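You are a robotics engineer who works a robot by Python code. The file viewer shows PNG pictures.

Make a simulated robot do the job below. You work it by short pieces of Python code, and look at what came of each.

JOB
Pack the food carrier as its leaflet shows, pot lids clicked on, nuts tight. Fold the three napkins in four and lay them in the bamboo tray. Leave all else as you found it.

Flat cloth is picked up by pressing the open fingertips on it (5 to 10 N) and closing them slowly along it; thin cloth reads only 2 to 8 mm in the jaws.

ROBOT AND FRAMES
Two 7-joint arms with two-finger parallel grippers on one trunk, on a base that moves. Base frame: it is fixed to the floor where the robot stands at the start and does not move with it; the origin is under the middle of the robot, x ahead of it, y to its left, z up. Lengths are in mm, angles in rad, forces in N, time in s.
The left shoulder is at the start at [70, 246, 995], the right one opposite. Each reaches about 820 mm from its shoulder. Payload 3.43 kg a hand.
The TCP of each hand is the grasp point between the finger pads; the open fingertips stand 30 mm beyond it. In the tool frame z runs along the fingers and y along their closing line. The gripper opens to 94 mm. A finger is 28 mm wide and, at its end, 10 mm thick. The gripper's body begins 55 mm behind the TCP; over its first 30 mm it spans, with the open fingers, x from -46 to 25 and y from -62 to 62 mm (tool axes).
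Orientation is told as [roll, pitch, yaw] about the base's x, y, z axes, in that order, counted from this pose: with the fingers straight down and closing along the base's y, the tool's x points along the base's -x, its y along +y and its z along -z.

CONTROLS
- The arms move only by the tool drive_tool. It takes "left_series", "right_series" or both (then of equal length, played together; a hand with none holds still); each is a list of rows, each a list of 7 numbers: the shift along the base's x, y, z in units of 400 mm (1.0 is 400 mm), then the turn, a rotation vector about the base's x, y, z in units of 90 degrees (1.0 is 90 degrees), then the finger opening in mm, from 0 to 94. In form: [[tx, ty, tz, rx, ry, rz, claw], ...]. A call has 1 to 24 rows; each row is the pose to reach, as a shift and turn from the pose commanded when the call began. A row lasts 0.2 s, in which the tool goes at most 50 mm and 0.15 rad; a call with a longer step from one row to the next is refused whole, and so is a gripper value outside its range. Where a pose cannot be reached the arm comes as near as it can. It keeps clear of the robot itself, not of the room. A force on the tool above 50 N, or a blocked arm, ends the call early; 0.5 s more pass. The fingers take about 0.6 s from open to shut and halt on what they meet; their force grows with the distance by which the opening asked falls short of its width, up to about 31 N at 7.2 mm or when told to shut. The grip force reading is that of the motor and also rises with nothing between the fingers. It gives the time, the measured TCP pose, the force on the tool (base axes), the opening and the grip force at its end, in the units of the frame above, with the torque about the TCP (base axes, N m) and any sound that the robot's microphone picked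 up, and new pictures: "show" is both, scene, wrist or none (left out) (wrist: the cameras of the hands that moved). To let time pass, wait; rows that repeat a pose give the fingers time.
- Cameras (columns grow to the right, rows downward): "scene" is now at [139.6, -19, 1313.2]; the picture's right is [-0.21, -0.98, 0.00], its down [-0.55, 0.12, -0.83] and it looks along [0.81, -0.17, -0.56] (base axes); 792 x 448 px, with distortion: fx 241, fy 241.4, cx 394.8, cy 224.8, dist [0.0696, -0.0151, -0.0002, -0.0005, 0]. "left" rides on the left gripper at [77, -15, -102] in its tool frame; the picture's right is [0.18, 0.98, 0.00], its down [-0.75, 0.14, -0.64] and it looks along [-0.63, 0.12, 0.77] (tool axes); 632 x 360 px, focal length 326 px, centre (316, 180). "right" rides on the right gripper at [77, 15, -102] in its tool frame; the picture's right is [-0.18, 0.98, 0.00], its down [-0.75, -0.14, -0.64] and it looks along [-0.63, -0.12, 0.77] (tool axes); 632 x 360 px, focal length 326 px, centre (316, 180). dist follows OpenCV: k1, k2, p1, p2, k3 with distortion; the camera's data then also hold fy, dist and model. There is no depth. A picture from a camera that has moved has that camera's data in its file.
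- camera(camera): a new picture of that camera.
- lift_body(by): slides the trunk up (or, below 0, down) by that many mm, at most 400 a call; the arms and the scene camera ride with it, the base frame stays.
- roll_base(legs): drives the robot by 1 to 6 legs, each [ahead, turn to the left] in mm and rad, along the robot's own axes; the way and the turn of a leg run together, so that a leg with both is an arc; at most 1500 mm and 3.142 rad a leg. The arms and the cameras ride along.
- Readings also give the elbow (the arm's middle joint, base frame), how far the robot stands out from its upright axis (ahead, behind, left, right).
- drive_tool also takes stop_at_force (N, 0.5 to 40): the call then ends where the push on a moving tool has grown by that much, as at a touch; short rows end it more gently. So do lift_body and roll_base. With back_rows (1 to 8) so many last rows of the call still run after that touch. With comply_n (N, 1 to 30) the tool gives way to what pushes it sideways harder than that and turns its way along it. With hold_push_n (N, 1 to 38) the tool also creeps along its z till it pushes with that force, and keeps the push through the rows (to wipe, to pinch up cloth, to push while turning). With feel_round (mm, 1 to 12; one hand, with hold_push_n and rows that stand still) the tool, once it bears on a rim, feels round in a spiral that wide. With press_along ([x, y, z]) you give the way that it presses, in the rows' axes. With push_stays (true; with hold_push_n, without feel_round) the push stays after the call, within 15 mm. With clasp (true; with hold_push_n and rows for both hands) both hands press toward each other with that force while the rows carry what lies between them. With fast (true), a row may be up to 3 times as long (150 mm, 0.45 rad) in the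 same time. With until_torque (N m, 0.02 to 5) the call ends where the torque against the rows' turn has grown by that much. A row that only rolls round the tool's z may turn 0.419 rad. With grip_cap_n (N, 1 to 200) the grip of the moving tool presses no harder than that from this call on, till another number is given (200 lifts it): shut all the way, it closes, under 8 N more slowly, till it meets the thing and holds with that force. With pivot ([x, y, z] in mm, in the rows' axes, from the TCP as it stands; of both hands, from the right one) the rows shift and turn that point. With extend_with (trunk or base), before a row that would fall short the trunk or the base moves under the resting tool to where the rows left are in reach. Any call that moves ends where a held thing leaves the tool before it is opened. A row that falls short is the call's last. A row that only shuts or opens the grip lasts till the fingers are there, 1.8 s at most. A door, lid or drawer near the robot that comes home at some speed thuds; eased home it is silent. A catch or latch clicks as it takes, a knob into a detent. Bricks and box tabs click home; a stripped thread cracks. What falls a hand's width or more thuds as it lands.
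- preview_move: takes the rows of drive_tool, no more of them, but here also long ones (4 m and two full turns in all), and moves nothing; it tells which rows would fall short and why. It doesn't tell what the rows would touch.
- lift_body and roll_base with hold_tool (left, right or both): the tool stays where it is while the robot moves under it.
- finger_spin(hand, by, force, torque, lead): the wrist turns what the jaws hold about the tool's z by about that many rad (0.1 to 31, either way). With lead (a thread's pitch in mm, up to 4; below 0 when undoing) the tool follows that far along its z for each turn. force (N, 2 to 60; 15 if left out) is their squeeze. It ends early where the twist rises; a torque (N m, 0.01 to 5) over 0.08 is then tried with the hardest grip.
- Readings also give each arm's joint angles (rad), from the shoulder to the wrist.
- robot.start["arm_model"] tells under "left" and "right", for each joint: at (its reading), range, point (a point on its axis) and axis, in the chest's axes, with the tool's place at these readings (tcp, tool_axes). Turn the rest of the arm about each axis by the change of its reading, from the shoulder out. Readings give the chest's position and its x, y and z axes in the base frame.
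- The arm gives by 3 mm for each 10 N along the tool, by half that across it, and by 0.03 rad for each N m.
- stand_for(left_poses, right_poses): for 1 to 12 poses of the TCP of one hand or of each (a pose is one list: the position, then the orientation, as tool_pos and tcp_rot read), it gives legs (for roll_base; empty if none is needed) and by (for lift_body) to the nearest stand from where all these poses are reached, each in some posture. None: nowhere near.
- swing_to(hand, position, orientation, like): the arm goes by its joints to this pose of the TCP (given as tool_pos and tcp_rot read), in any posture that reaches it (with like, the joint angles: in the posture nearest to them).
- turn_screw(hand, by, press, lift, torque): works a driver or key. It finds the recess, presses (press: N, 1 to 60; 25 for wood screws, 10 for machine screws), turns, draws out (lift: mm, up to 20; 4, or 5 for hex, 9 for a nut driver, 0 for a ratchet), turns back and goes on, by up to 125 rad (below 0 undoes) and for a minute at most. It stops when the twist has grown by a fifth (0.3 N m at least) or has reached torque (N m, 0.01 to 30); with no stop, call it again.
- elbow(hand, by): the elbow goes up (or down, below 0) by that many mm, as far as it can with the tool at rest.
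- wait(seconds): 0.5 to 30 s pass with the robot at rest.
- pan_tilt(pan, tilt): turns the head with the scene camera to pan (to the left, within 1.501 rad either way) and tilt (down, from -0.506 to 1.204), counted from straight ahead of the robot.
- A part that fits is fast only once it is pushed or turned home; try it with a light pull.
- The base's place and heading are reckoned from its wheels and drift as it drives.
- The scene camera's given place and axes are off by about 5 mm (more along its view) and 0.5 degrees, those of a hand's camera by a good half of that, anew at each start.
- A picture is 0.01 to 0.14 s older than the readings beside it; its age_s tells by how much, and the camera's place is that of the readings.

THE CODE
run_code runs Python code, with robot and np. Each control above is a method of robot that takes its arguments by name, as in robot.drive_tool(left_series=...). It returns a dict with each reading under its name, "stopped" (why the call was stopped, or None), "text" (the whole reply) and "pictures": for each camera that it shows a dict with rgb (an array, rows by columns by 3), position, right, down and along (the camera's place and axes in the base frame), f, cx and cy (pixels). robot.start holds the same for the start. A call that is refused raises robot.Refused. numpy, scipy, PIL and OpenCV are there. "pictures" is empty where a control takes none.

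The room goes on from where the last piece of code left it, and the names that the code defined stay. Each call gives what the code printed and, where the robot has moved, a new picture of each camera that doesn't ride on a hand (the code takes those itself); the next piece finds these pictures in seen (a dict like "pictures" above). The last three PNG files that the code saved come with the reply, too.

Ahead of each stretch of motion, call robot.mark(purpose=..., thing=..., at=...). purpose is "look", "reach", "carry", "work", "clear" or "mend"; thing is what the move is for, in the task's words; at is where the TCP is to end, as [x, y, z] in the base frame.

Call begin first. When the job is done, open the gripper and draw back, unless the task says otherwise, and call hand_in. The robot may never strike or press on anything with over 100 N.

Request:
begin()

```text
The code runs in /workdir/runs/start0.
clock: 0.0
left_tool_pos: [415.8, 568.2, 971.2]
left_tcp_rot: [-0.002, 0.002, 0.0]
left_wrist_force: [0.0, 0.0, 0.0]
left_torque: [0.0, 0.0, 0.0]
left_gripper_width: 94.0
left_finger_force: 0.0
left_joint angles: [2.618, 0.103, -0.925, 1.484, 0.81, -1.511, -0.553]
left_elbow: [228.0, 300.0, 1234.0]
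right_tool_pos: [379.9, -189.1, 1040.2]
right_tcp_rot: [0.002, -0.002, -0.003]
right_wrist_force: [0.0, 0.0, 0.0]
right_torque: [0.0, 0.0, 0.0]
right_gripper_width: 94.0
right_finger_force: 0.1
right_joint angles: [2.78, 0.822, 0.934, 1.984, 1.721, 1.99, -2.873]
right_elbow: [162.0, -442.0, 1190.0]
trunk travel left (down, up): [-575.0, 265.0]
robot x, y, heading: [0.6, 4.3, -0.002]
stands out: [470.0, 270.0, 630.0, 520.0]
chest position: [0.1, -0.0, 995.2]
chest axes: [[1.0, 0.0, -0.0001], [0.0, 1.0, 0.0], [0.0001, 0.0, 1.0]]
head pan, tilt: [-0.209, 0.593]
at 0 s; pictures: scene
```

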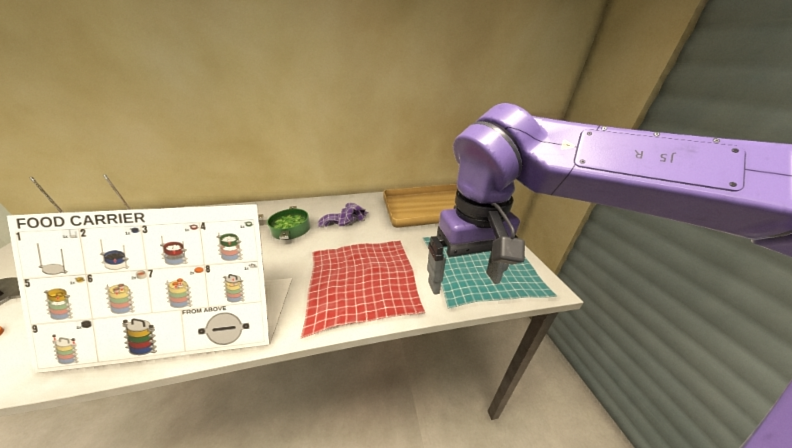

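```python
from PIL import Image
import cv2, json
print(robot.start.keys())
for k,v in robot.start.items():
    if k!='pictures' and k!='text': print(k,v)
def save(p,name,scale=1,crop=None):
    im=Image.fromarray(p['rgb'] if isinstance(p,dict) else p)
    if crop: im=im.crop(crop)
    if scale!=1: im=im.resize((int(im.width*scale),int(im.height*scale)),Image.BICUBIC)
    im.save(name)
P={}
for c in ['scene','left','right']:
    r=robot.camera(camera=c)
    P[c]=r['pictures'][c]
    print({k:v for k,v in P[c].items() if k!='rgb'})
save(P['scene'],'s.png',4,(0,190,290,390))
save(P['left'],'l.png',2); save(P['right'],'r.png',2)
```

```text
dict_keys(['stopped', 'text', 'clock', 'left_tool_pos', 'left_tcp_rot', 'left_wrist_force', 'left_torque', 'left_gripper_width', 'left_finger_force', 'left_joint angles', 'left_elbow', 'right_tool_pos', 'right_tcp_rot', 'right_wrist_force', 'right_torque', 'right_gripper_width', 'right_finger_force', 'right_joint angles', 'right_elbow', 'trunk travel left (down, up)', 'robot x, y, heading', 'stands out', 'chest position', 'chest axes', 'head pan, tilt', 'pictures', 'arm_model'])
stopped None
clock 0.0
left_tool_pos [415.8, 568.2, 971.2]
left_tcp_rot [-0.002, 0.002, 0.0]
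left_wrist_force [0.0, 0.0, 0.0]
left_torque [0.0, 0.0, 0.0]
left_gripper_width 94.0
left_finger_force 0.0
left_joint angles [2.618, 0.103, -0.925, 1.484, 0.81, -1.511, -0.553]
left_elbow [228.0, 300.0, 1234.0]
right_tool_pos [379.9, -189.1, 1040.2]
right_tcp_rot [0.002, -0.002, -0.003]
right_wrist_force [0.0, 0.0, 0.0]
right_torque [0.0, 0.0, 0.0]
right_gripper_width 94.0
right_finger_force 0.1
right_joint angles [2.78, 0.822, 0.934, 1.984, 1.721, 1.99, -2.873]
right_elbow [162.0, -442.0, 1190.0]
trunk travel left (down, up) [-575.0, 265.0]
robot x, y, heading [0.6, 4.3, -0.002]
stands out [470.0, 270.0, 630.0, 520.0]
chest position [0.1, -0.0, 995.2]
chest axes [[1.0, 0.0, -0.0001], [0.0, 1.0, 0.0], [0.0001, 0.0, 1.0]]
head pan, tilt [-0.209, 0.593]
arm_model {'left': {'at': [2.61834, 0.10263, -0.92555, 1.48423, 0.81053, -1.51198, -0.55275], 'range': [[-1.15192, 2.96706], [-0.40143, 2.56563], [-2.56563, 2.56563], [0.03491, 2.51327], [-2.86234, 2.86234], [-2.86234, 2.86234], [-3.00197, 3.00197]], 'point': [[69.9, 177.0, 0.0], [69.9, 246.3, 0.0], [113.1, 255.2, 74.9], [228.1, 299.5, 238.5], [297.3, 386.2, 233.3], [415.9, 568.3, 166.1], [415.8, 568.2, 111.1]], 'axis': [[0.0, -1.0, 0.0], [-0.8662, 0.0, 0.4996], [-0.497, -0.1025, -0.8617], [-0.7229, 0.5982, 0.3458], [-0.5212, -0.8007, 0.2955], [0.4553, -0.7365, 0.5003], [0.0011, 0.0009, 1.0]], 'slides': [False, False, False, False, False, False, False], 'tcp': [415.7, 568.1, -23.9], 'tool_axes': [[-1.0, -0.0002, 0.0011], [-0.0002, 1.0, -0.0009], [-0.0011, -0.0009, -1.0]]}, 'right': {'at': [2.78083, 0.8217, 0.93427, 1.98374, 1.72055, 1.98985, -2.87246], 'range': [[-1.15192, 2.96706], [-0.40143, 2.56563], [-2.56563, 2.56563], [0.03491, 2.51327], [-2.86234, 2.86234], [-2.86234, 2.86234], [-3.00197, 3.00197]], 'point': [[69.9,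 -177.1, 0.0], [69.9, -246.3, 0.0], [90.8, -309.9, 55.4], [162.2, -442.1, 194.6], [242.4, -370.4, 222.1], [379.6, -189.4, 235.0], [379.7, -189.3, 180.0]], 'axis': [[0.0, -1.0, 0.0], [0.9356, 0.0, -0.353], [0.2403, -0.7324, 0.6371], [-0.5988, 0.4047, 0.6911], [0.6033, 0.7955, 0.0568], [-0.2266, 0.8363, -0.4992], [0.0012, 0.0015, -1.0]], 'slides': [False, False, False, False, False, False, False], 'tcp': [379.8, -189.2, 45.0], 'tool_axes': [[-1.0, 0.0035, -0.0012], [0.0035, 1.0, 0.0015], [0.0012, 0.0015, -1.0]]}}
{'position': array([ 139.6,  -19. , 1313.2]), 'right': array([-0.2074, -0.9783,  0.    ]), 'down': array([-0.5474,  0.116 , -0.8288]), 'along': array([ 0.8107, -0.1719, -0.5596]), 'f': 241.0, 'cx': 394.8, 'cy': 224.8, 'fy': 241.4, 'dist': array([ 0.0696, -0.0151, -0.0002, -0.0005,  0.    ]), 'model': 'radial', 'age_s': 0.028}
{'position': array([ 338.5,  553.6, 1072.9]), 'right': array([-1.833e-01,  9.831e-01,  2.000e-04]), 'down': array([0.7556, 0.1407, 0.6398]), 'along': array([ 0.6289,  0.1174, -0.7686]), 'f': 326.3, 'cx': 316.0, 'cy': 180.0, 'age_s': 0.035}
{'position': array([ 302.8, -174.9, 1142.9]), 'right': array([0.1883, 0.9822, 0.0017]), 'down': array([ 0.7534, -0.1455,  0.6412]), 'along': array([ 0.63  , -0.1195, -0.7673]), 'f': 326.3, 'cx': 316.0, 'cy': 180.0, 'age_s': 0.053}
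at 0 s; pictures: s.png, l.png, r.png
```

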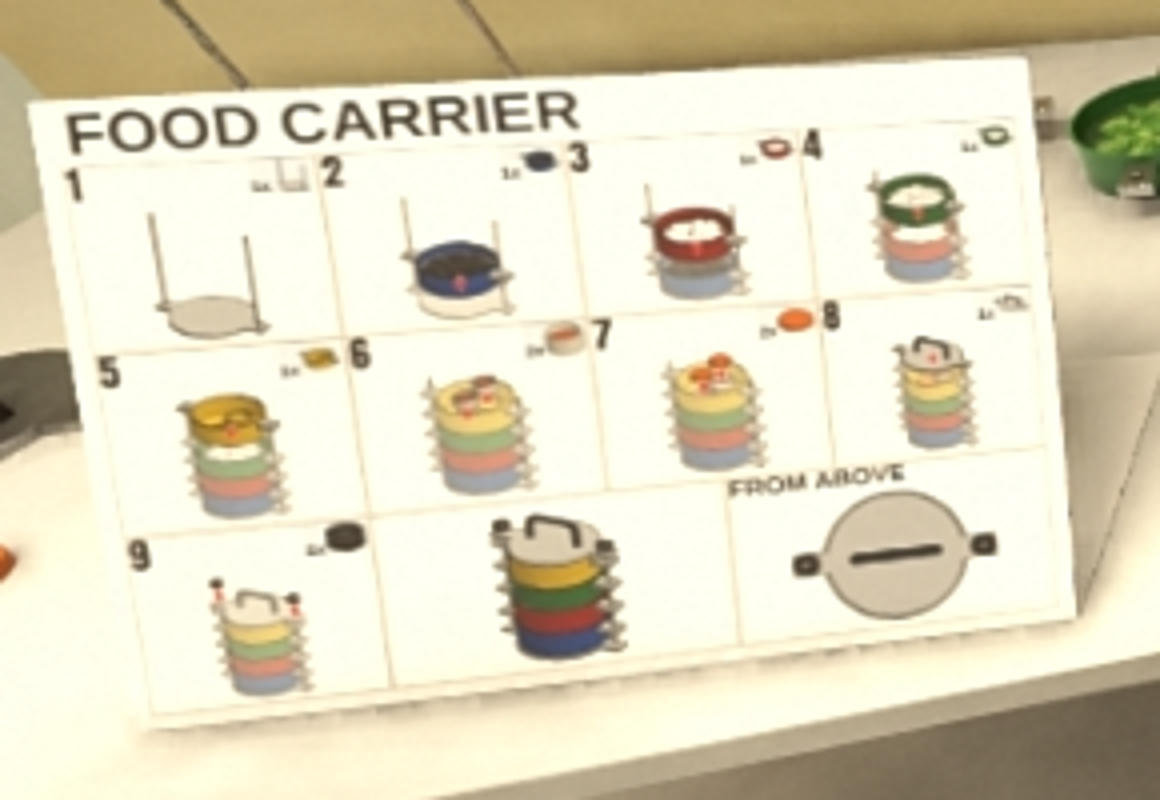

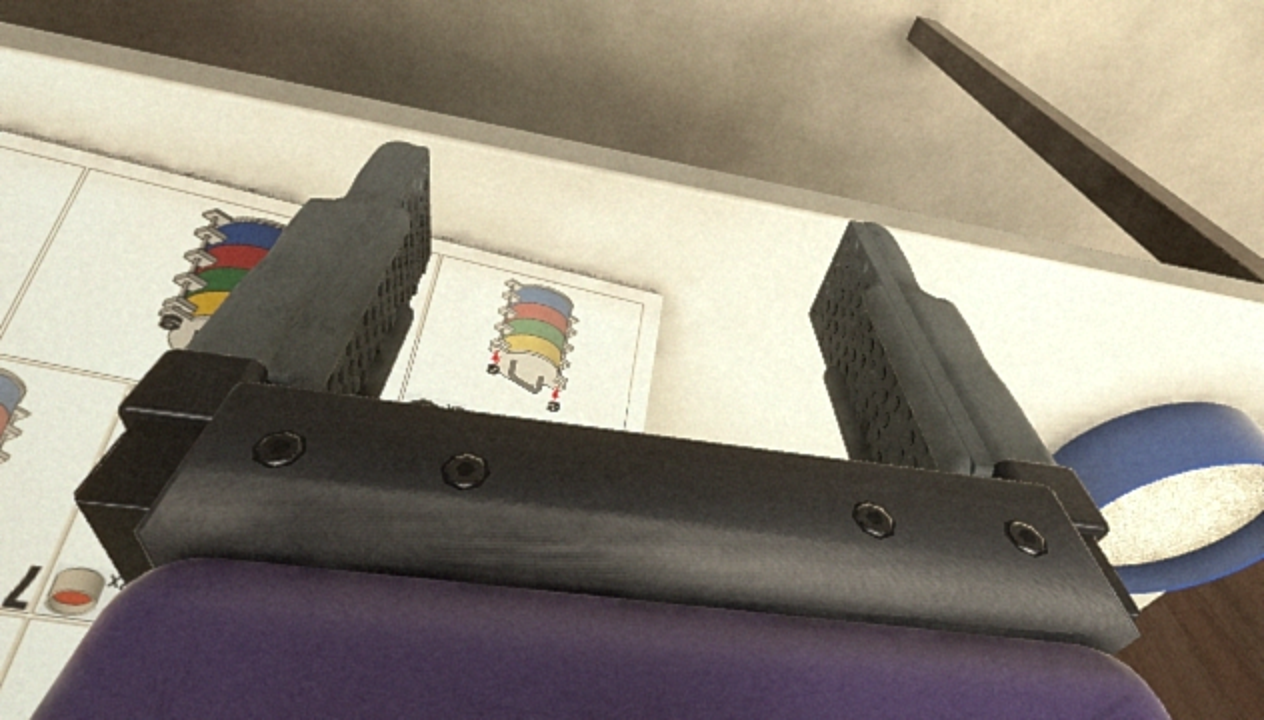

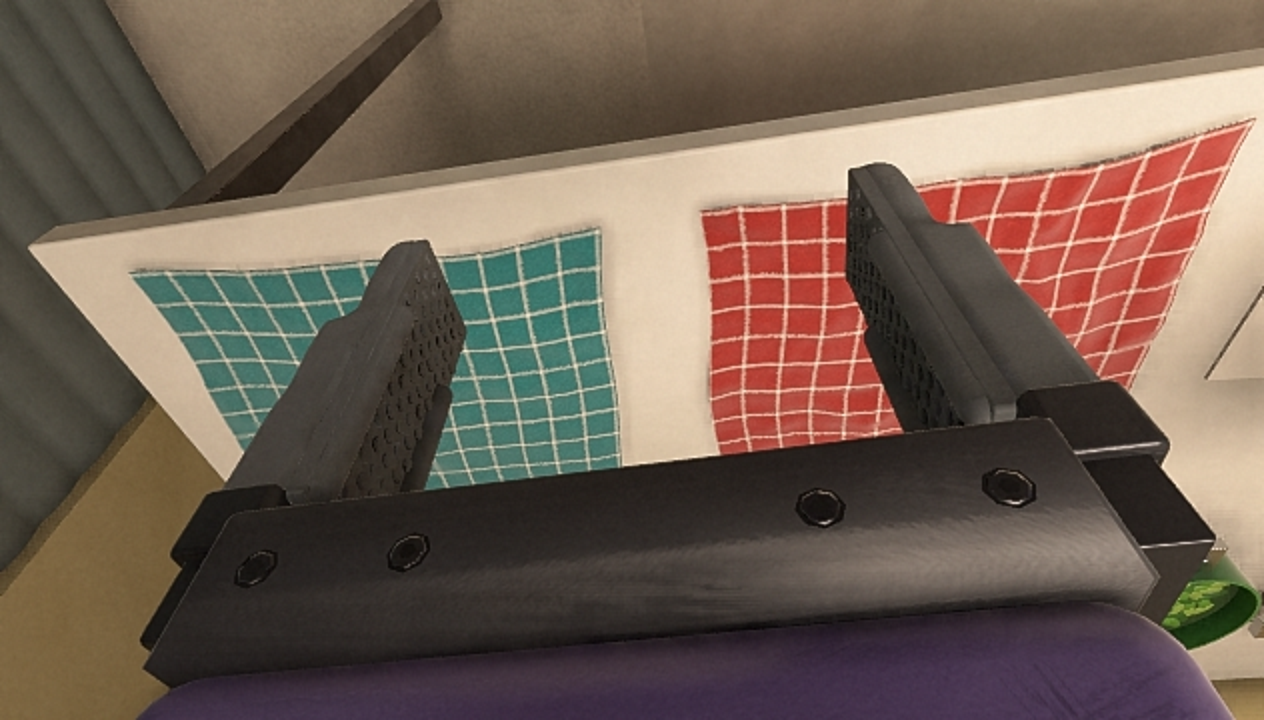

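```python
P0=P['scene']; PL0=P['left']; PR0=P['right']
robot.mark(purpose='look',thing='food carrier parts',at=[415.8,568.2,971.2])
r=robot.pan_tilt(pan=0.65,tilt=0.65)
P1=r['pictures']['scene']
print({k:v for k,v in P1.items() if k!='rgb'})
save(P1,'s.png',2)
```

```text
{'position': array([ 121.6,   54.2, 1308.3]), 'right': array([ 0.6037, -0.7972,  0.    ]), 'down': array([-0.481 , -0.3642, -0.7975]), 'along': array([ 0.6357,  0.4814, -0.6034]), 'f': 241.0, 'cx': 394.8, 'cy': 224.8, 'fy': 241.4, 'dist': array([ 0.0696, -0.0151, -0.0002, -0.0005,  0.    ]), 'model': 'radial', 'age_s': 0.025}
at 2 s; pictures: scene, s.png
```

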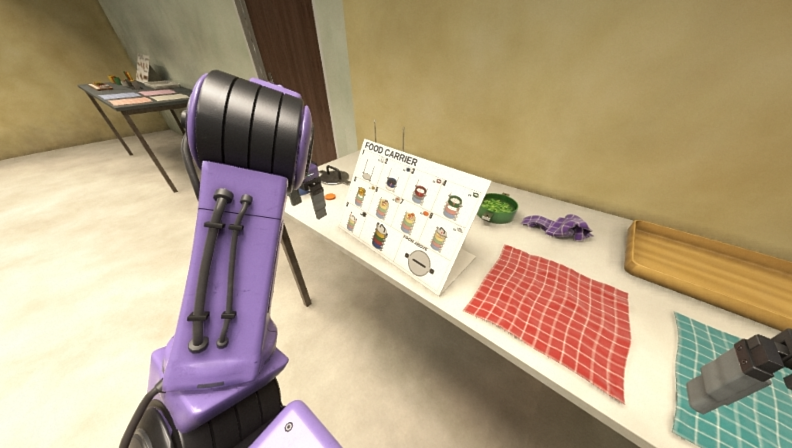

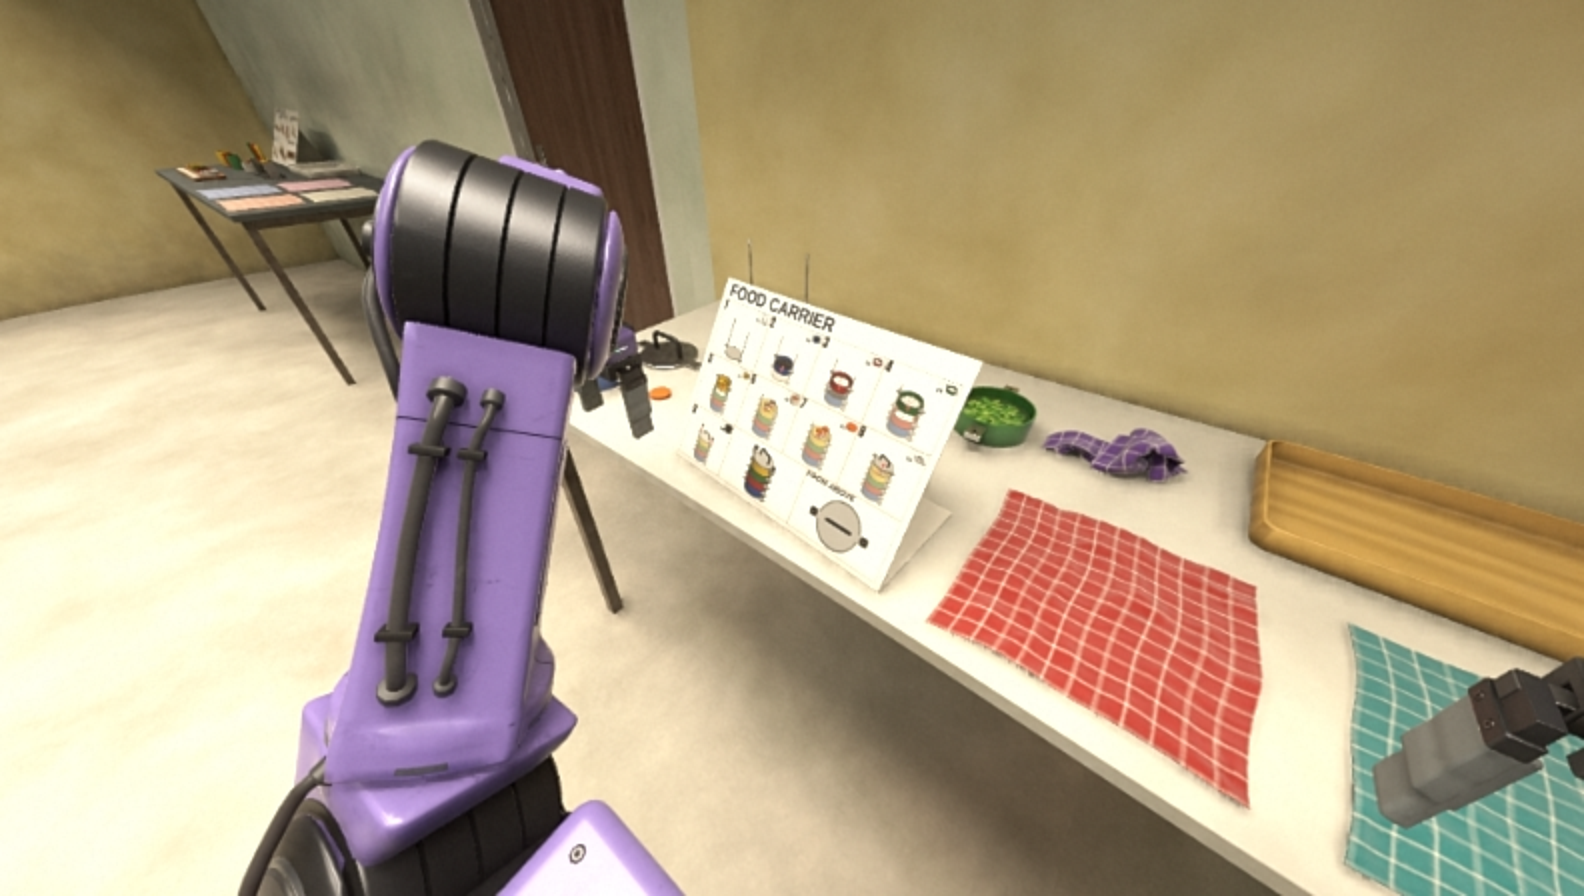

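```python
def ray(p,u,v):
    f=p['f']; fy=p.get('fy',f)
    if 'dist' in p:
        K=np.array([[f,0,p['cx']],[0,fy,p['cy']],[0,0,1.]])
        x,y=cv2.undistortPointsIter(np.array([[[u,v]]],float),K,np.array(p['dist'],float),None,None,(cv2.TERM_CRITERIA_COUNT|cv2.TERM_CRITERIA_EPS,100,1e-9))[0,0]
    else:
        x=(u-p['cx'])/f; y=(v-p['cy'])/fy
    d=np.array(p['along'])+x*np.array(p['right'])+y*np.array(p['down'])
    return np.array(p['position'],float),d/np.linalg.norm(d)
def onz(p,u,v,z):
    o,d=ray(p,u,v); return o+d*(z-o[2])/d[2]
def tri(*obs):
    A=np.zeros((3,3));b=np.zeros(3);rs=[]
    for p,u,v in obs:
        o,d=ray(p,u,v); M=np.eye(3)-np.outer(d,d); A+=M;b+=M@o; rs.append((o,M))
    X=np.linalg.solve(A,b)
    return X,[round(float(np.linalg.norm(M@(X-o))),1) for o,M in rs]
def proj(p,X):
    X=np.atleast_2d(np.array(X,float))-np.array(p['position'])
    x=X@np.array(p['right']);y=X@np.array(p['down']);z=X@np.array(p['along'])
    x=x/z;y=y/z
    if 'dist' in p:
        k1,k2,p1,p2,k3=p['dist'];r2=x*x+y*y;s=1+k1*r2+k2*r2*r2+k3*r2**3
        x,y=x*s+2*p1*x*y+p2*(r2+2*x*x),y*s+p1*(r2+2*y*y)+2*p2*x*y
    return np.stack([p['cx']+p['f']*x,p['cy']+p.get('fy',p['f'])*y],1)
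np.set_printoptions(precision=1,suppress=True)
print('red FL',tri((P0,302.5,336),(P1,465,311),(PR0,627.5,59.5)))
print('red FR',tri((P0,425,313),(P1,624,403),(PR0,350.5,105.5)))
print('teal FR',tri((P0,557,296),(PR0,66,135.5)))
print('table FR',tri((P0,583,303),(PR0,15,123)))
print('leaf BL',tri((P0,36,372),(P1,339,227),(PL0,331,147)))
print('leaf BR',tri((P0,269,344),(P1,440,294)))
print('leaf TL',tri((P0,7,215),(P1,364.5,139)))
print('leaf TR',tri((P0,257,204),(P1,491,180)))
print('rod L',tri((P0,32,177),(P1,375,121)))
print('rod R',tri((P0,106,174),(P1,404,127)))
```

```text
red FL (array([485.6, 120. , 804.9]), [5.7, 4.6, 3.1])
red FR (array([ 492.9, -167. ,  791.9]), [4.6, 6.4, 5.9])
teal FR (array([ 422.5, -442.2,  877. ]), [1.8, 1.8])
table FR (array([ 410.3, -506.1,  853.5]), [1.8, 1.8])
leaf BL (array([528. , 602.6, 798.2]), [5.6, 4.0, 8.5])
leaf BR (array([530.8, 207.5, 746.6]), [3.7, 3.7])
leaf TL (array([ 741.4,  656.2, 1034.1]), [0.2, 0.2])
leaf TR (array([ 721.1,  199.7, 1021.9]), [1.3, 1.3])
rod L (array([1127.9,  945.1,  974.3]), [2.7, 2.7])
rod R (array([1165.3,  786.4,  960.3]), [0.0, 0.0])
at 2 s; pictures: none, as the robot has not moved
```

```python
robot.mark(purpose='look',thing='food carrier parts and napkins',at=[415.8,568.2,1231])
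r=robot.lift_body(by=260)
print(r['text'])
P2=robot.camera(camera='scene')['pictures']['scene']
PL2=robot.camera(camera='left')['pictures']['left']
PR2=robot.camera(camera='right')['pictures']['right']
save(P2,'s.png',2); save(PL2,'l.png',2); save(PR2,'r.png',2)
```

```text
clock: 5.3
left_tool_pos: [416.3, 568.3, 1230.0]
left_tcp_rot: [-0.002, 0.002, 0.0]
left_wrist_force: [0.3, -0.2, -0.4]
left_torque: [0.01, 0.05, 0.0]
left_gripper_width: 94.0
left_finger_force: 0.1
left_joint angles: [2.618, 0.103, -0.925, 1.484, 0.81, -1.51, -0.553]
left_elbow: [228.0, 300.0, 1493.0]
right_tool_pos: [380.4, -188.9, 1299.2]
right_tcp_rot: [0.002, 0.0, -0.003]
right_wrist_force: [0.0, -0.3, -0.2]
right_torque: [0.04, 0.01, -0.01]
right_gripper_width: 94.0
right_finger_force: 0.1
right_joint angles: [2.78, 0.822, 0.934, 1.984, 1.721, 1.988, -2.871]
right_elbow: [162.0, -442.0, 1449.0]
trunk travel left (down, up): [-835.0, 5.0]
robot x, y, heading: [0.6, 4.3, -0.002]
stands out: [470.0, 270.0, 630.0, 520.0]
chest position: [0.3, 0.1, 1254.8]
chest axes: [[1.0, 0.0, -0.0002], [0.0, 1.0, -0.0001], [0.0002, 0.0001, 1.0]]
head pan, tilt: [0.648, 0.648]
at 5 s; pictures: scene, s.png, l.png, r.png
```

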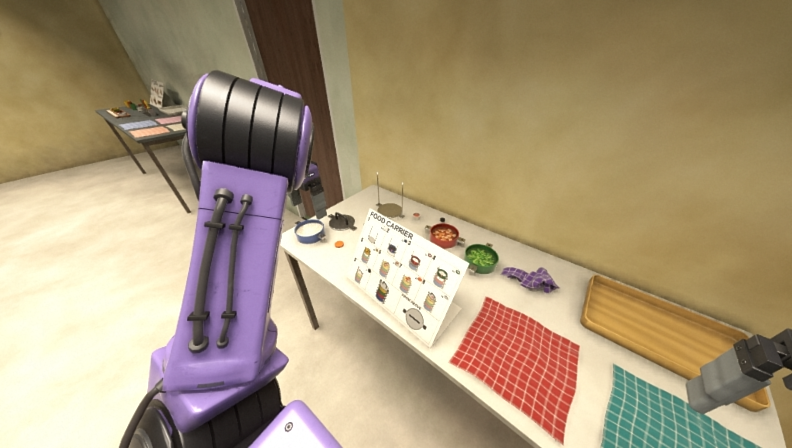

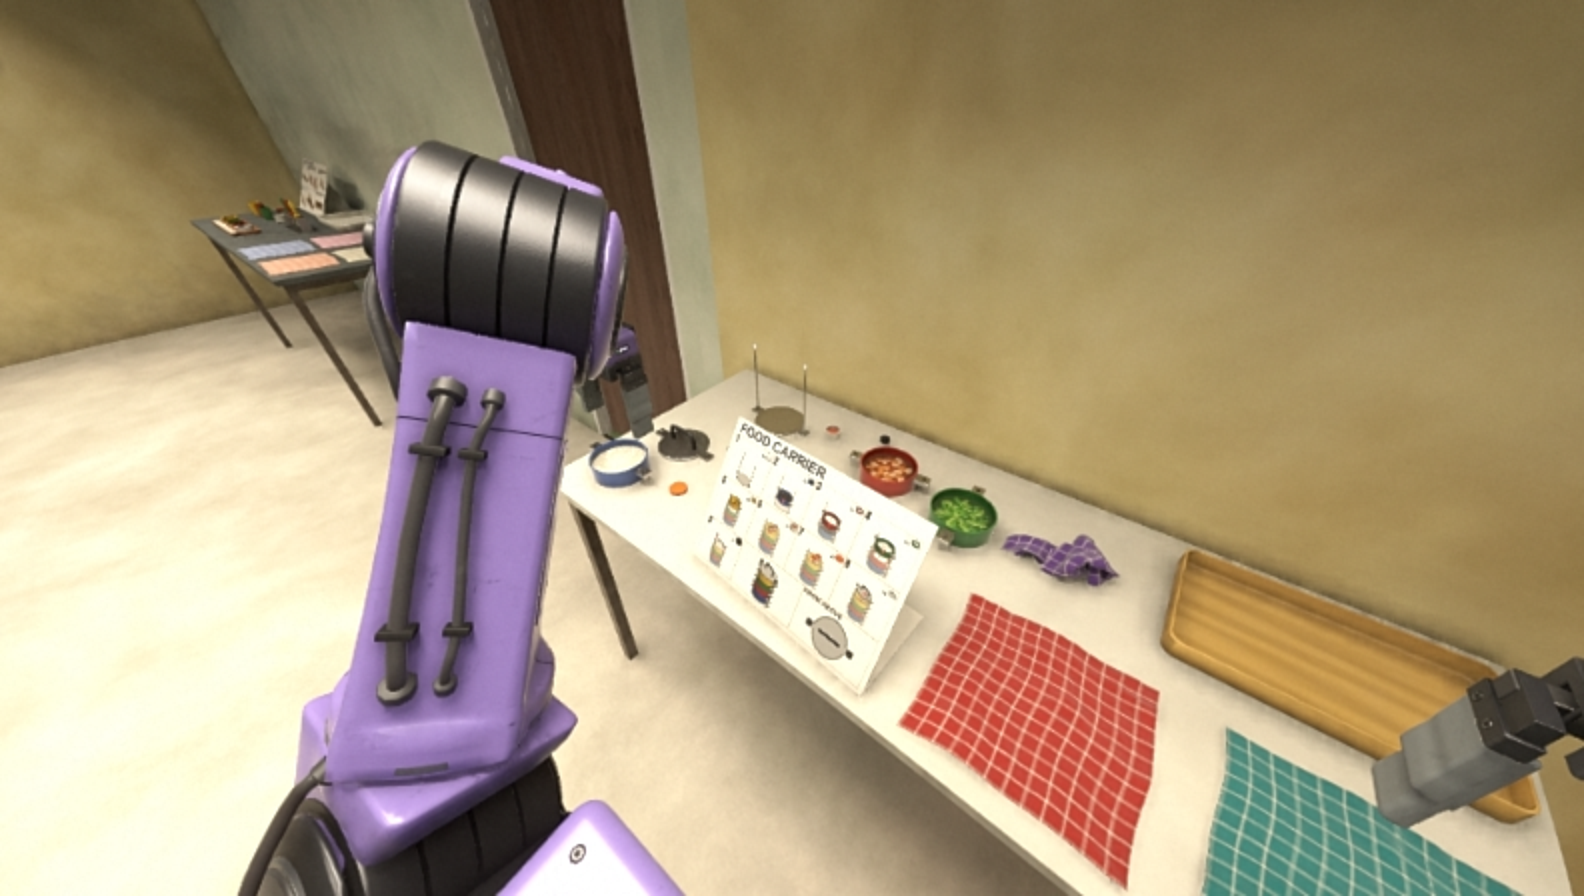

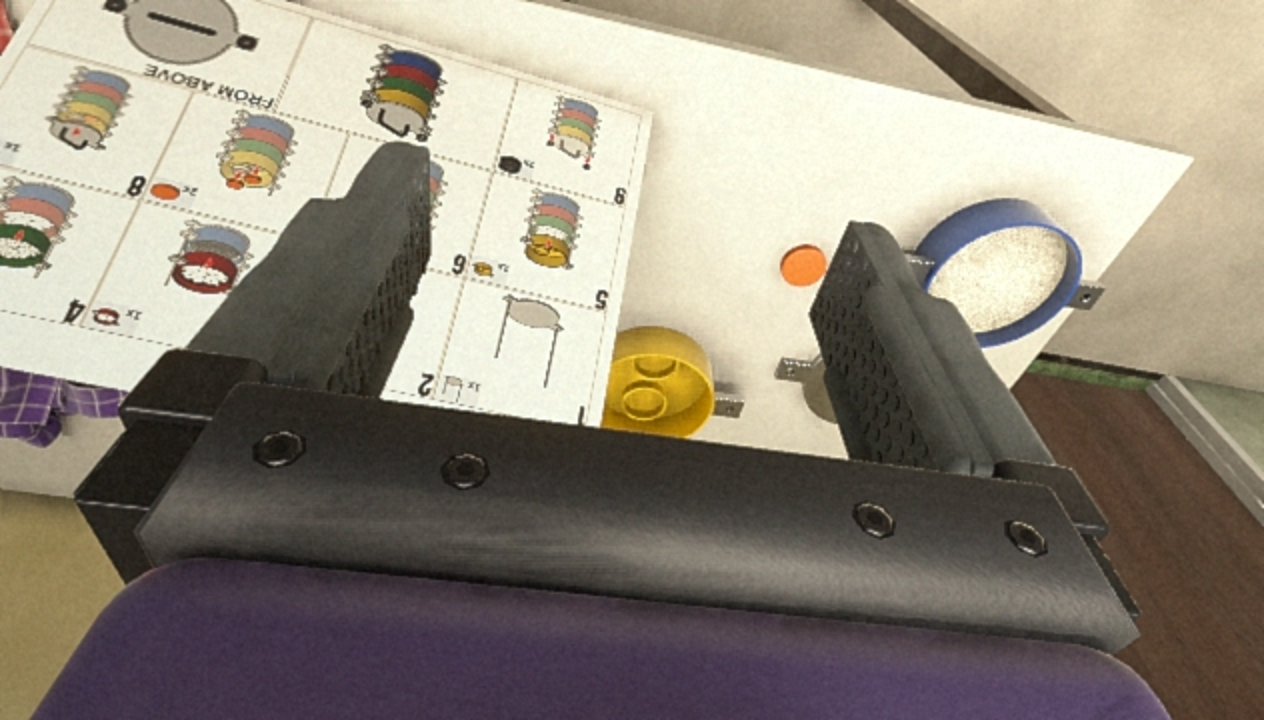

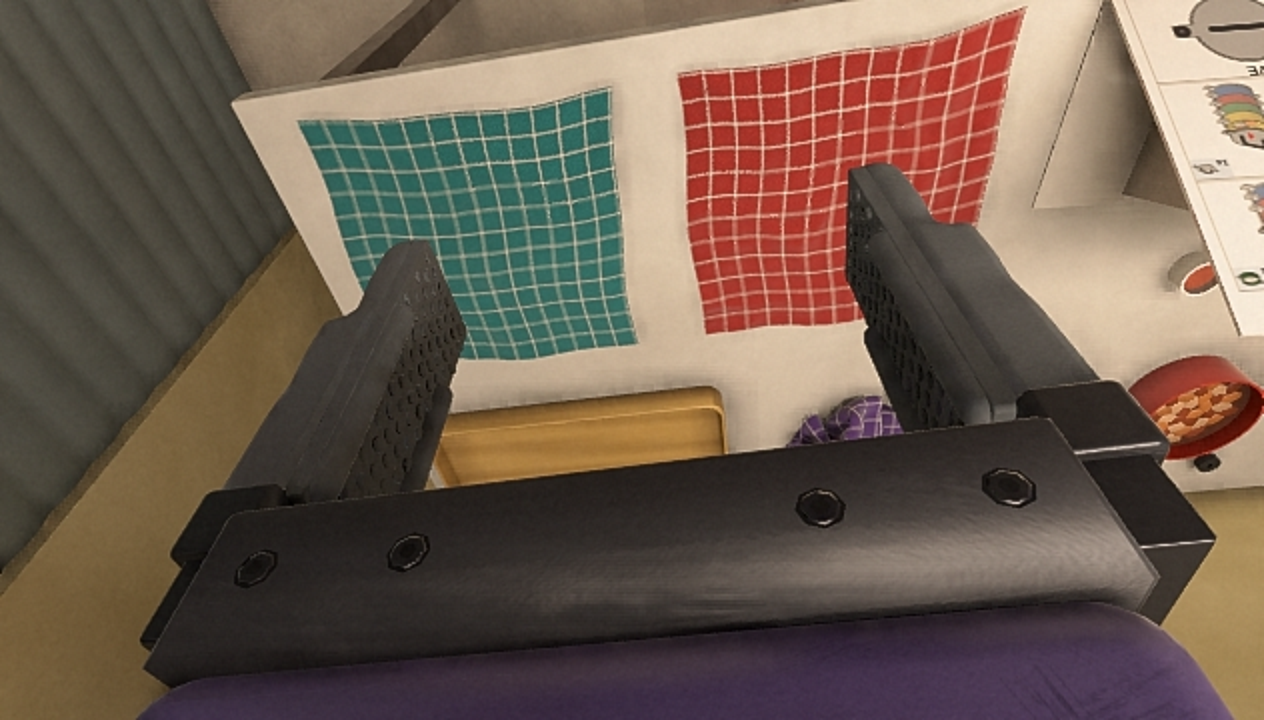

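```python
print('red FL',tri((P1,465,311),(P2,450.5,361),(PR0,627.5,59.5),(PR2,512.5,4.5)))
print('red FR',tri((P1,624,403),(P2,563.5,443),(PR0,350.5,105.5),(PR2,339,36.5)))
print('red BR',tri((P1,628.5,294),(P2,579.5,345.5),(PR2,353,167)))
print('red BL',tri((P1,505,245),(P2,486.5,297.5)))
print('teal FL',tri((PR0,300,114),(PR2,305.5,43.5)))
print('teal FR',tri((P0,557,296),(PR0,66,135.5),(PR2,149.5,61)))
print('teal BL',tri((P1,674.5,312.5),(P2,613.5,365),(PR2,318,172)))
print('table FR',tri((P0,583,303),(PR0,15,123),(PR2,116,52)))
print('table FL',tri((P2,280.5,245),(PL2,596,79)))
print('leaf BL',tri((P0,36,372),(P1,339,227),(PL0,331,147),(PL2,326,56)))
print('leaf BR',tri((P0,269,344),(P1,440,294),(P2,430.5,346.5)))
print('leaf TL',tri((P0,7,215),(P1,364.5,139),(P2,369.5,209)))
print('leaf TR',tri((P0,257,204),(P1,491,180),(P2,469,263.5),(PR2,620,167)))
print('rod L',tri((P0,32,177),(P1,375,121),(P2,377.5,172.5)))
print('rod R',tri((P0,106,174),(P1,404,127),(P2,402.5,183)))
print('lid',tri((P1,330,196.5),(P2,339.5,244),(PL2,401.5,132.5)))
save(P2,'s.png',5,(270,160,570,310))
save(Image.fromarray(PL2['rgb']).rotate(180).__array__(),'l.png',4,(280,140,632,360))
```

```text
red FL (array([489.4, 126.1, 798.4]), [1.0, 5.7, 3.5, 3.0])
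red FR (array([ 491.8, -164.2,  791.5]), [5.5, 7.8, 6.0, 7.6])
red BR (array([ 795.2, -171.8,  782.7]), [3.7, 4.8, 7.4])
red BL (array([775.2, 122.5, 804.6]), [0.7, 0.7])
teal FL (array([ 482.3, -227.4,  799.3]), [0.4, 0.4])
teal FR (array([ 453.1, -499.5,  821.1]), [6.1, 6.0, 3.4])
teal BL (array([ 796.1, -256.2,  779. ]), [5.8, 3.8, 7.8])
table FR (array([ 430. , -554.2,  812.2]), [6.0, 5.2, 3.8])
table FL (array([ 497.9, 1094.5,  740.9]), [21.6, 21.6])
leaf BL (array([523.5, 601.1, 800.4]), [8.6, 5.8, 6.1, 7.9])
leaf BR (array([510.9, 199.6, 772.6]), [4.3, 4.5, 3.1])
leaf TL (array([ 681.6,  595.9, 1060.1]), [4.6, 1.8, 3.3])
leaf TR (array([ 643.8,  177.3, 1057.6]), [6.3, 4.6, 3.4, 2.8])
rod L (array([1033.4,  858.9, 1005.3]), [5.4, 2.8, 2.7])
rod R (array([1008.2,  672.4, 1012.2]), [7.4, 3.3, 4.7])
lid (array([630. , 764.8, 817.6]), [2.6, 7.5, 9.2])
Traceback (most recent call last):
  File "code5", line 19, in <module>
    save(Image.fromarray(PL2['rgb']).rotate(180).__array__(),'l.png',4,(280,140,632,360))
         ^^^^^^^^^^^^^^^^^^^^^^^^^^^^^^^^^^^^^^^^^^^^^^^^^
AttributeError: 'Image' object has no attribute '__array__'
at 5 s; pictures: s.png
```

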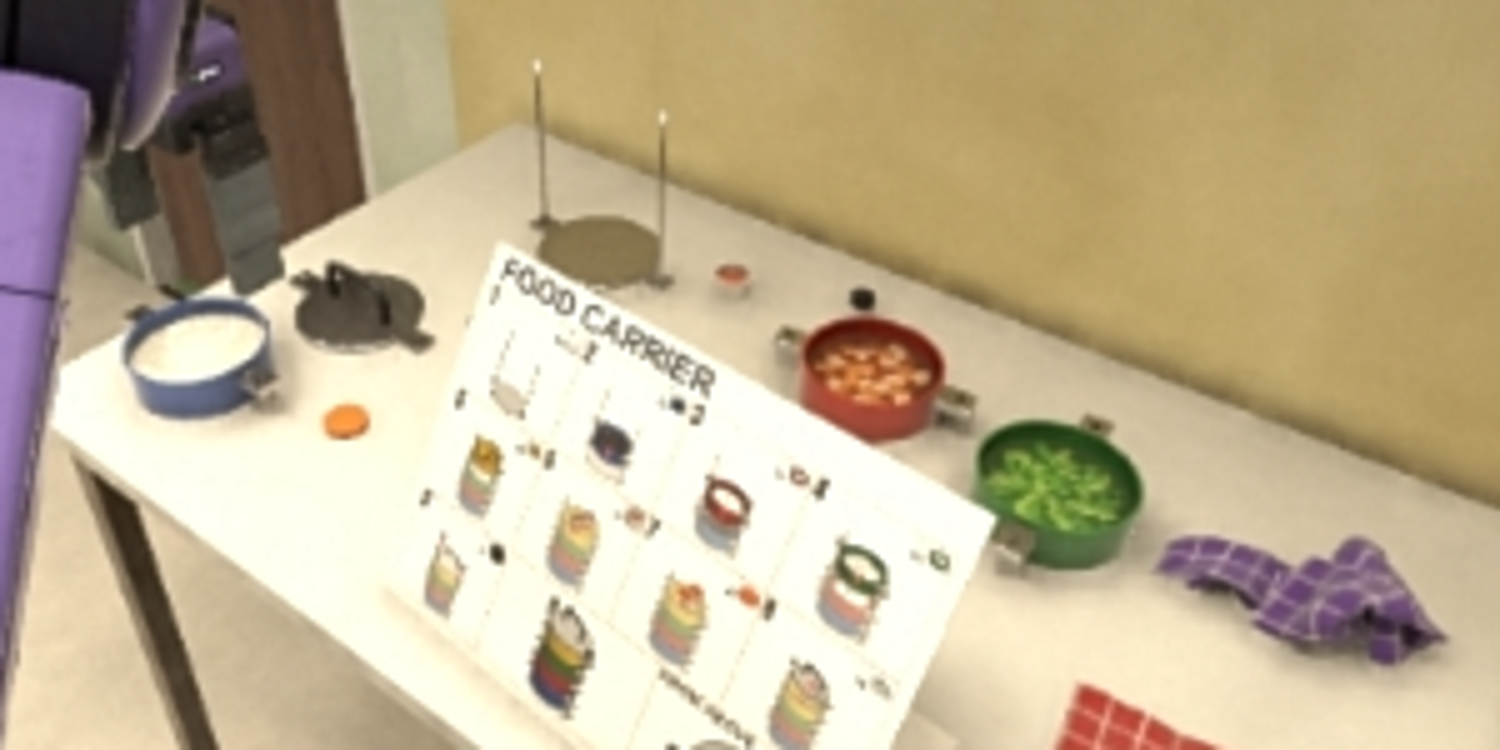

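```python
import time
robot.mark(purpose='look',thing='napkins and table edge',at=[380,-189,1299])
r=robot.pan_tilt(pan=0.0,tilt=1.15)
P3=r['pictures']['scene']
print({k:v for k,v in P3.items() if k!='rgb'})
save(P3,'s.png',2)
```

```text
{'position': array([ 111.3,    0.1, 1529.2]), 'right': array([ 0., -1.,  0.]), 'down': array([-0.9, -0. , -0.4]), 'along': array([ 0.4,  0. , -0.9]), 'f': 241.0, 'cx': 394.8, 'cy': 224.8, 'fy': 241.4, 'dist': array([ 0.1, -0. , -0. , -0. ,  0. ]), 'model': 'radial', 'age_s': 0.051}
at 7 s; pictures: scene, s.png
```

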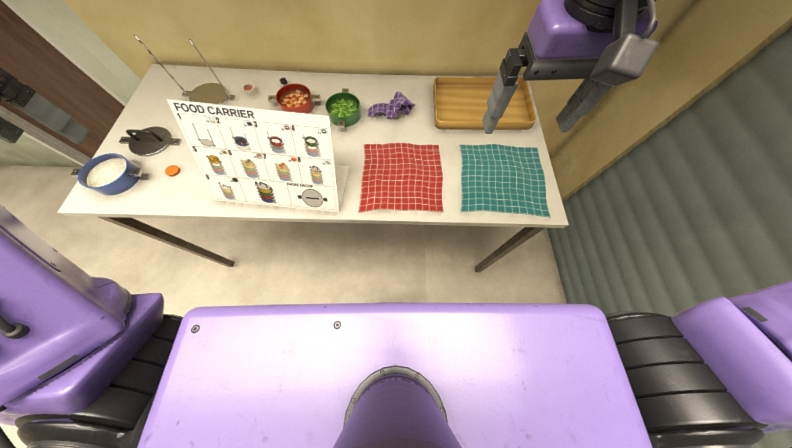

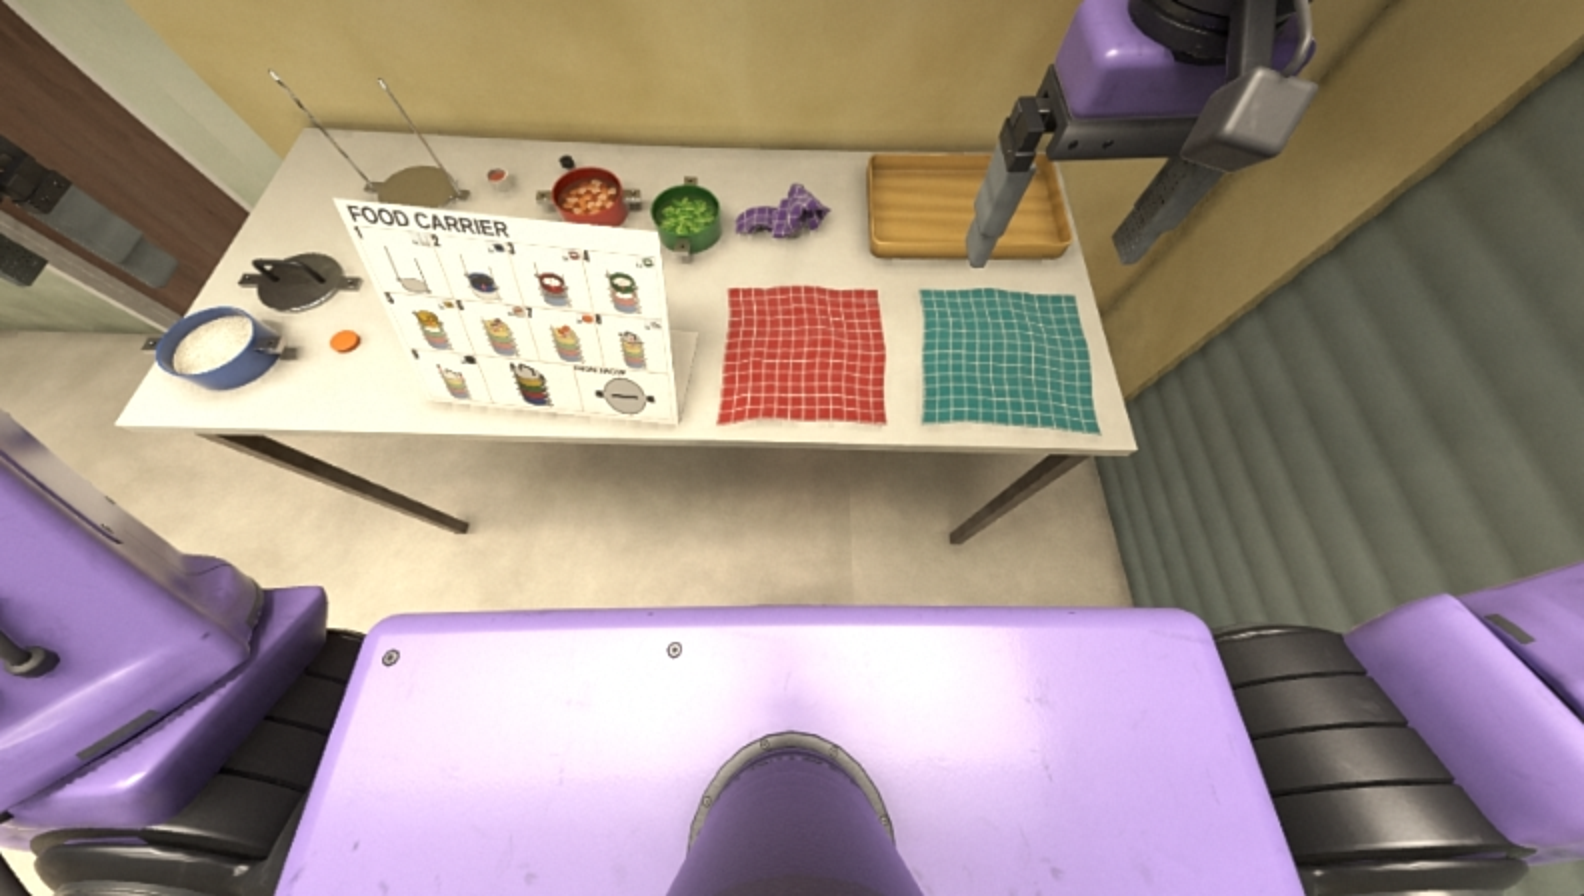

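```python
from scipy.spatial.transform import Rotation as Rot
from scipy.optimize import least_squares
from PIL import ImageDraw
np.set_printoptions(precision=3,suppress=True)
def ortho(p,x0,x1,y0,y1,z,s=1.0):
    # picture up = +x, picture left = +y ; s px per mm
    xs=x1-(np.arange(int((x1-x0)*s))+.5)/s; ys=y1-(np.arange(int((y1-y0)*s))+.5)/s
    X,Y=np.meshgrid(xs,ys,indexing='ij')
    W=np.stack([X.ravel(),Y.ravel(),np.full(X.size,float(z))],1)
    uv=proj(p,W)
    zc=(W-p['position'])@p['along']
    r2=(((W-p['position'])@p['right'])**2+((W-p['position'])@p['down'])**2)/zc**2
    uv[(zc<=1)|(r2>4.5)]=-100
    uv=uv.reshape(X.shape+(2,)).astype(np.float32)-0.5
    return cv2.remap(p['rgb'],uv[...,0],uv[...,1],cv2.INTER_CUBIC)
def orthog(p,x0,x1,y0,y1,z,s=1.0,step=50,name=None,pts=None):
    im=Image.fromarray(ortho(p,x0,x1,y0,y1,z,s)); d=ImageDraw.Draw(im,'RGBA')
    for x in range(int(np.ceil(x0/step)*step),int(x1)+1,step):
        d.line([(0,(x1-x)*s),(im.width,(x1-x)*s)],fill=(0,0,255,60)); d.text((2,(x1-x)*s),str(x),fill=(0,0,200,255))
    for y in range(int(np.ceil(y0/step)*step),int(y1)+1,step):
        d.line([((y1-y)*s,0),((y1-y)*s,im.height)],fill=(0,0,255,60)); d.text(((y1-y)*s+2,2),str(y),fill=(0,0,200,255))
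    if pts is not None:
        for q in pts:
            u,v=(y1-q[1])*s,(x1-q[0])*s; d.ellipse([u-2,v-2,u+2,v+2],fill=(255,0,255,255))
    if name: im.save(name)
    return im
orthog(P3,380,1200,-650,1100,800,0.9,100,'a.png')
ims=[orthog(p,420,850,-580,180,800,0.9,100) for p in (P0,P1,P2,P3,PR0,PR2)]
W=Image.new('RGB',(ims[0].width*2,ims[0].height*3))
for i,im in enumerate(ims): W.paste(im,((i%2)*im.width,(i//2)*im.height))
W.save('b.png')
```

```text
at 7 s; pictures: a.png, b.png
```

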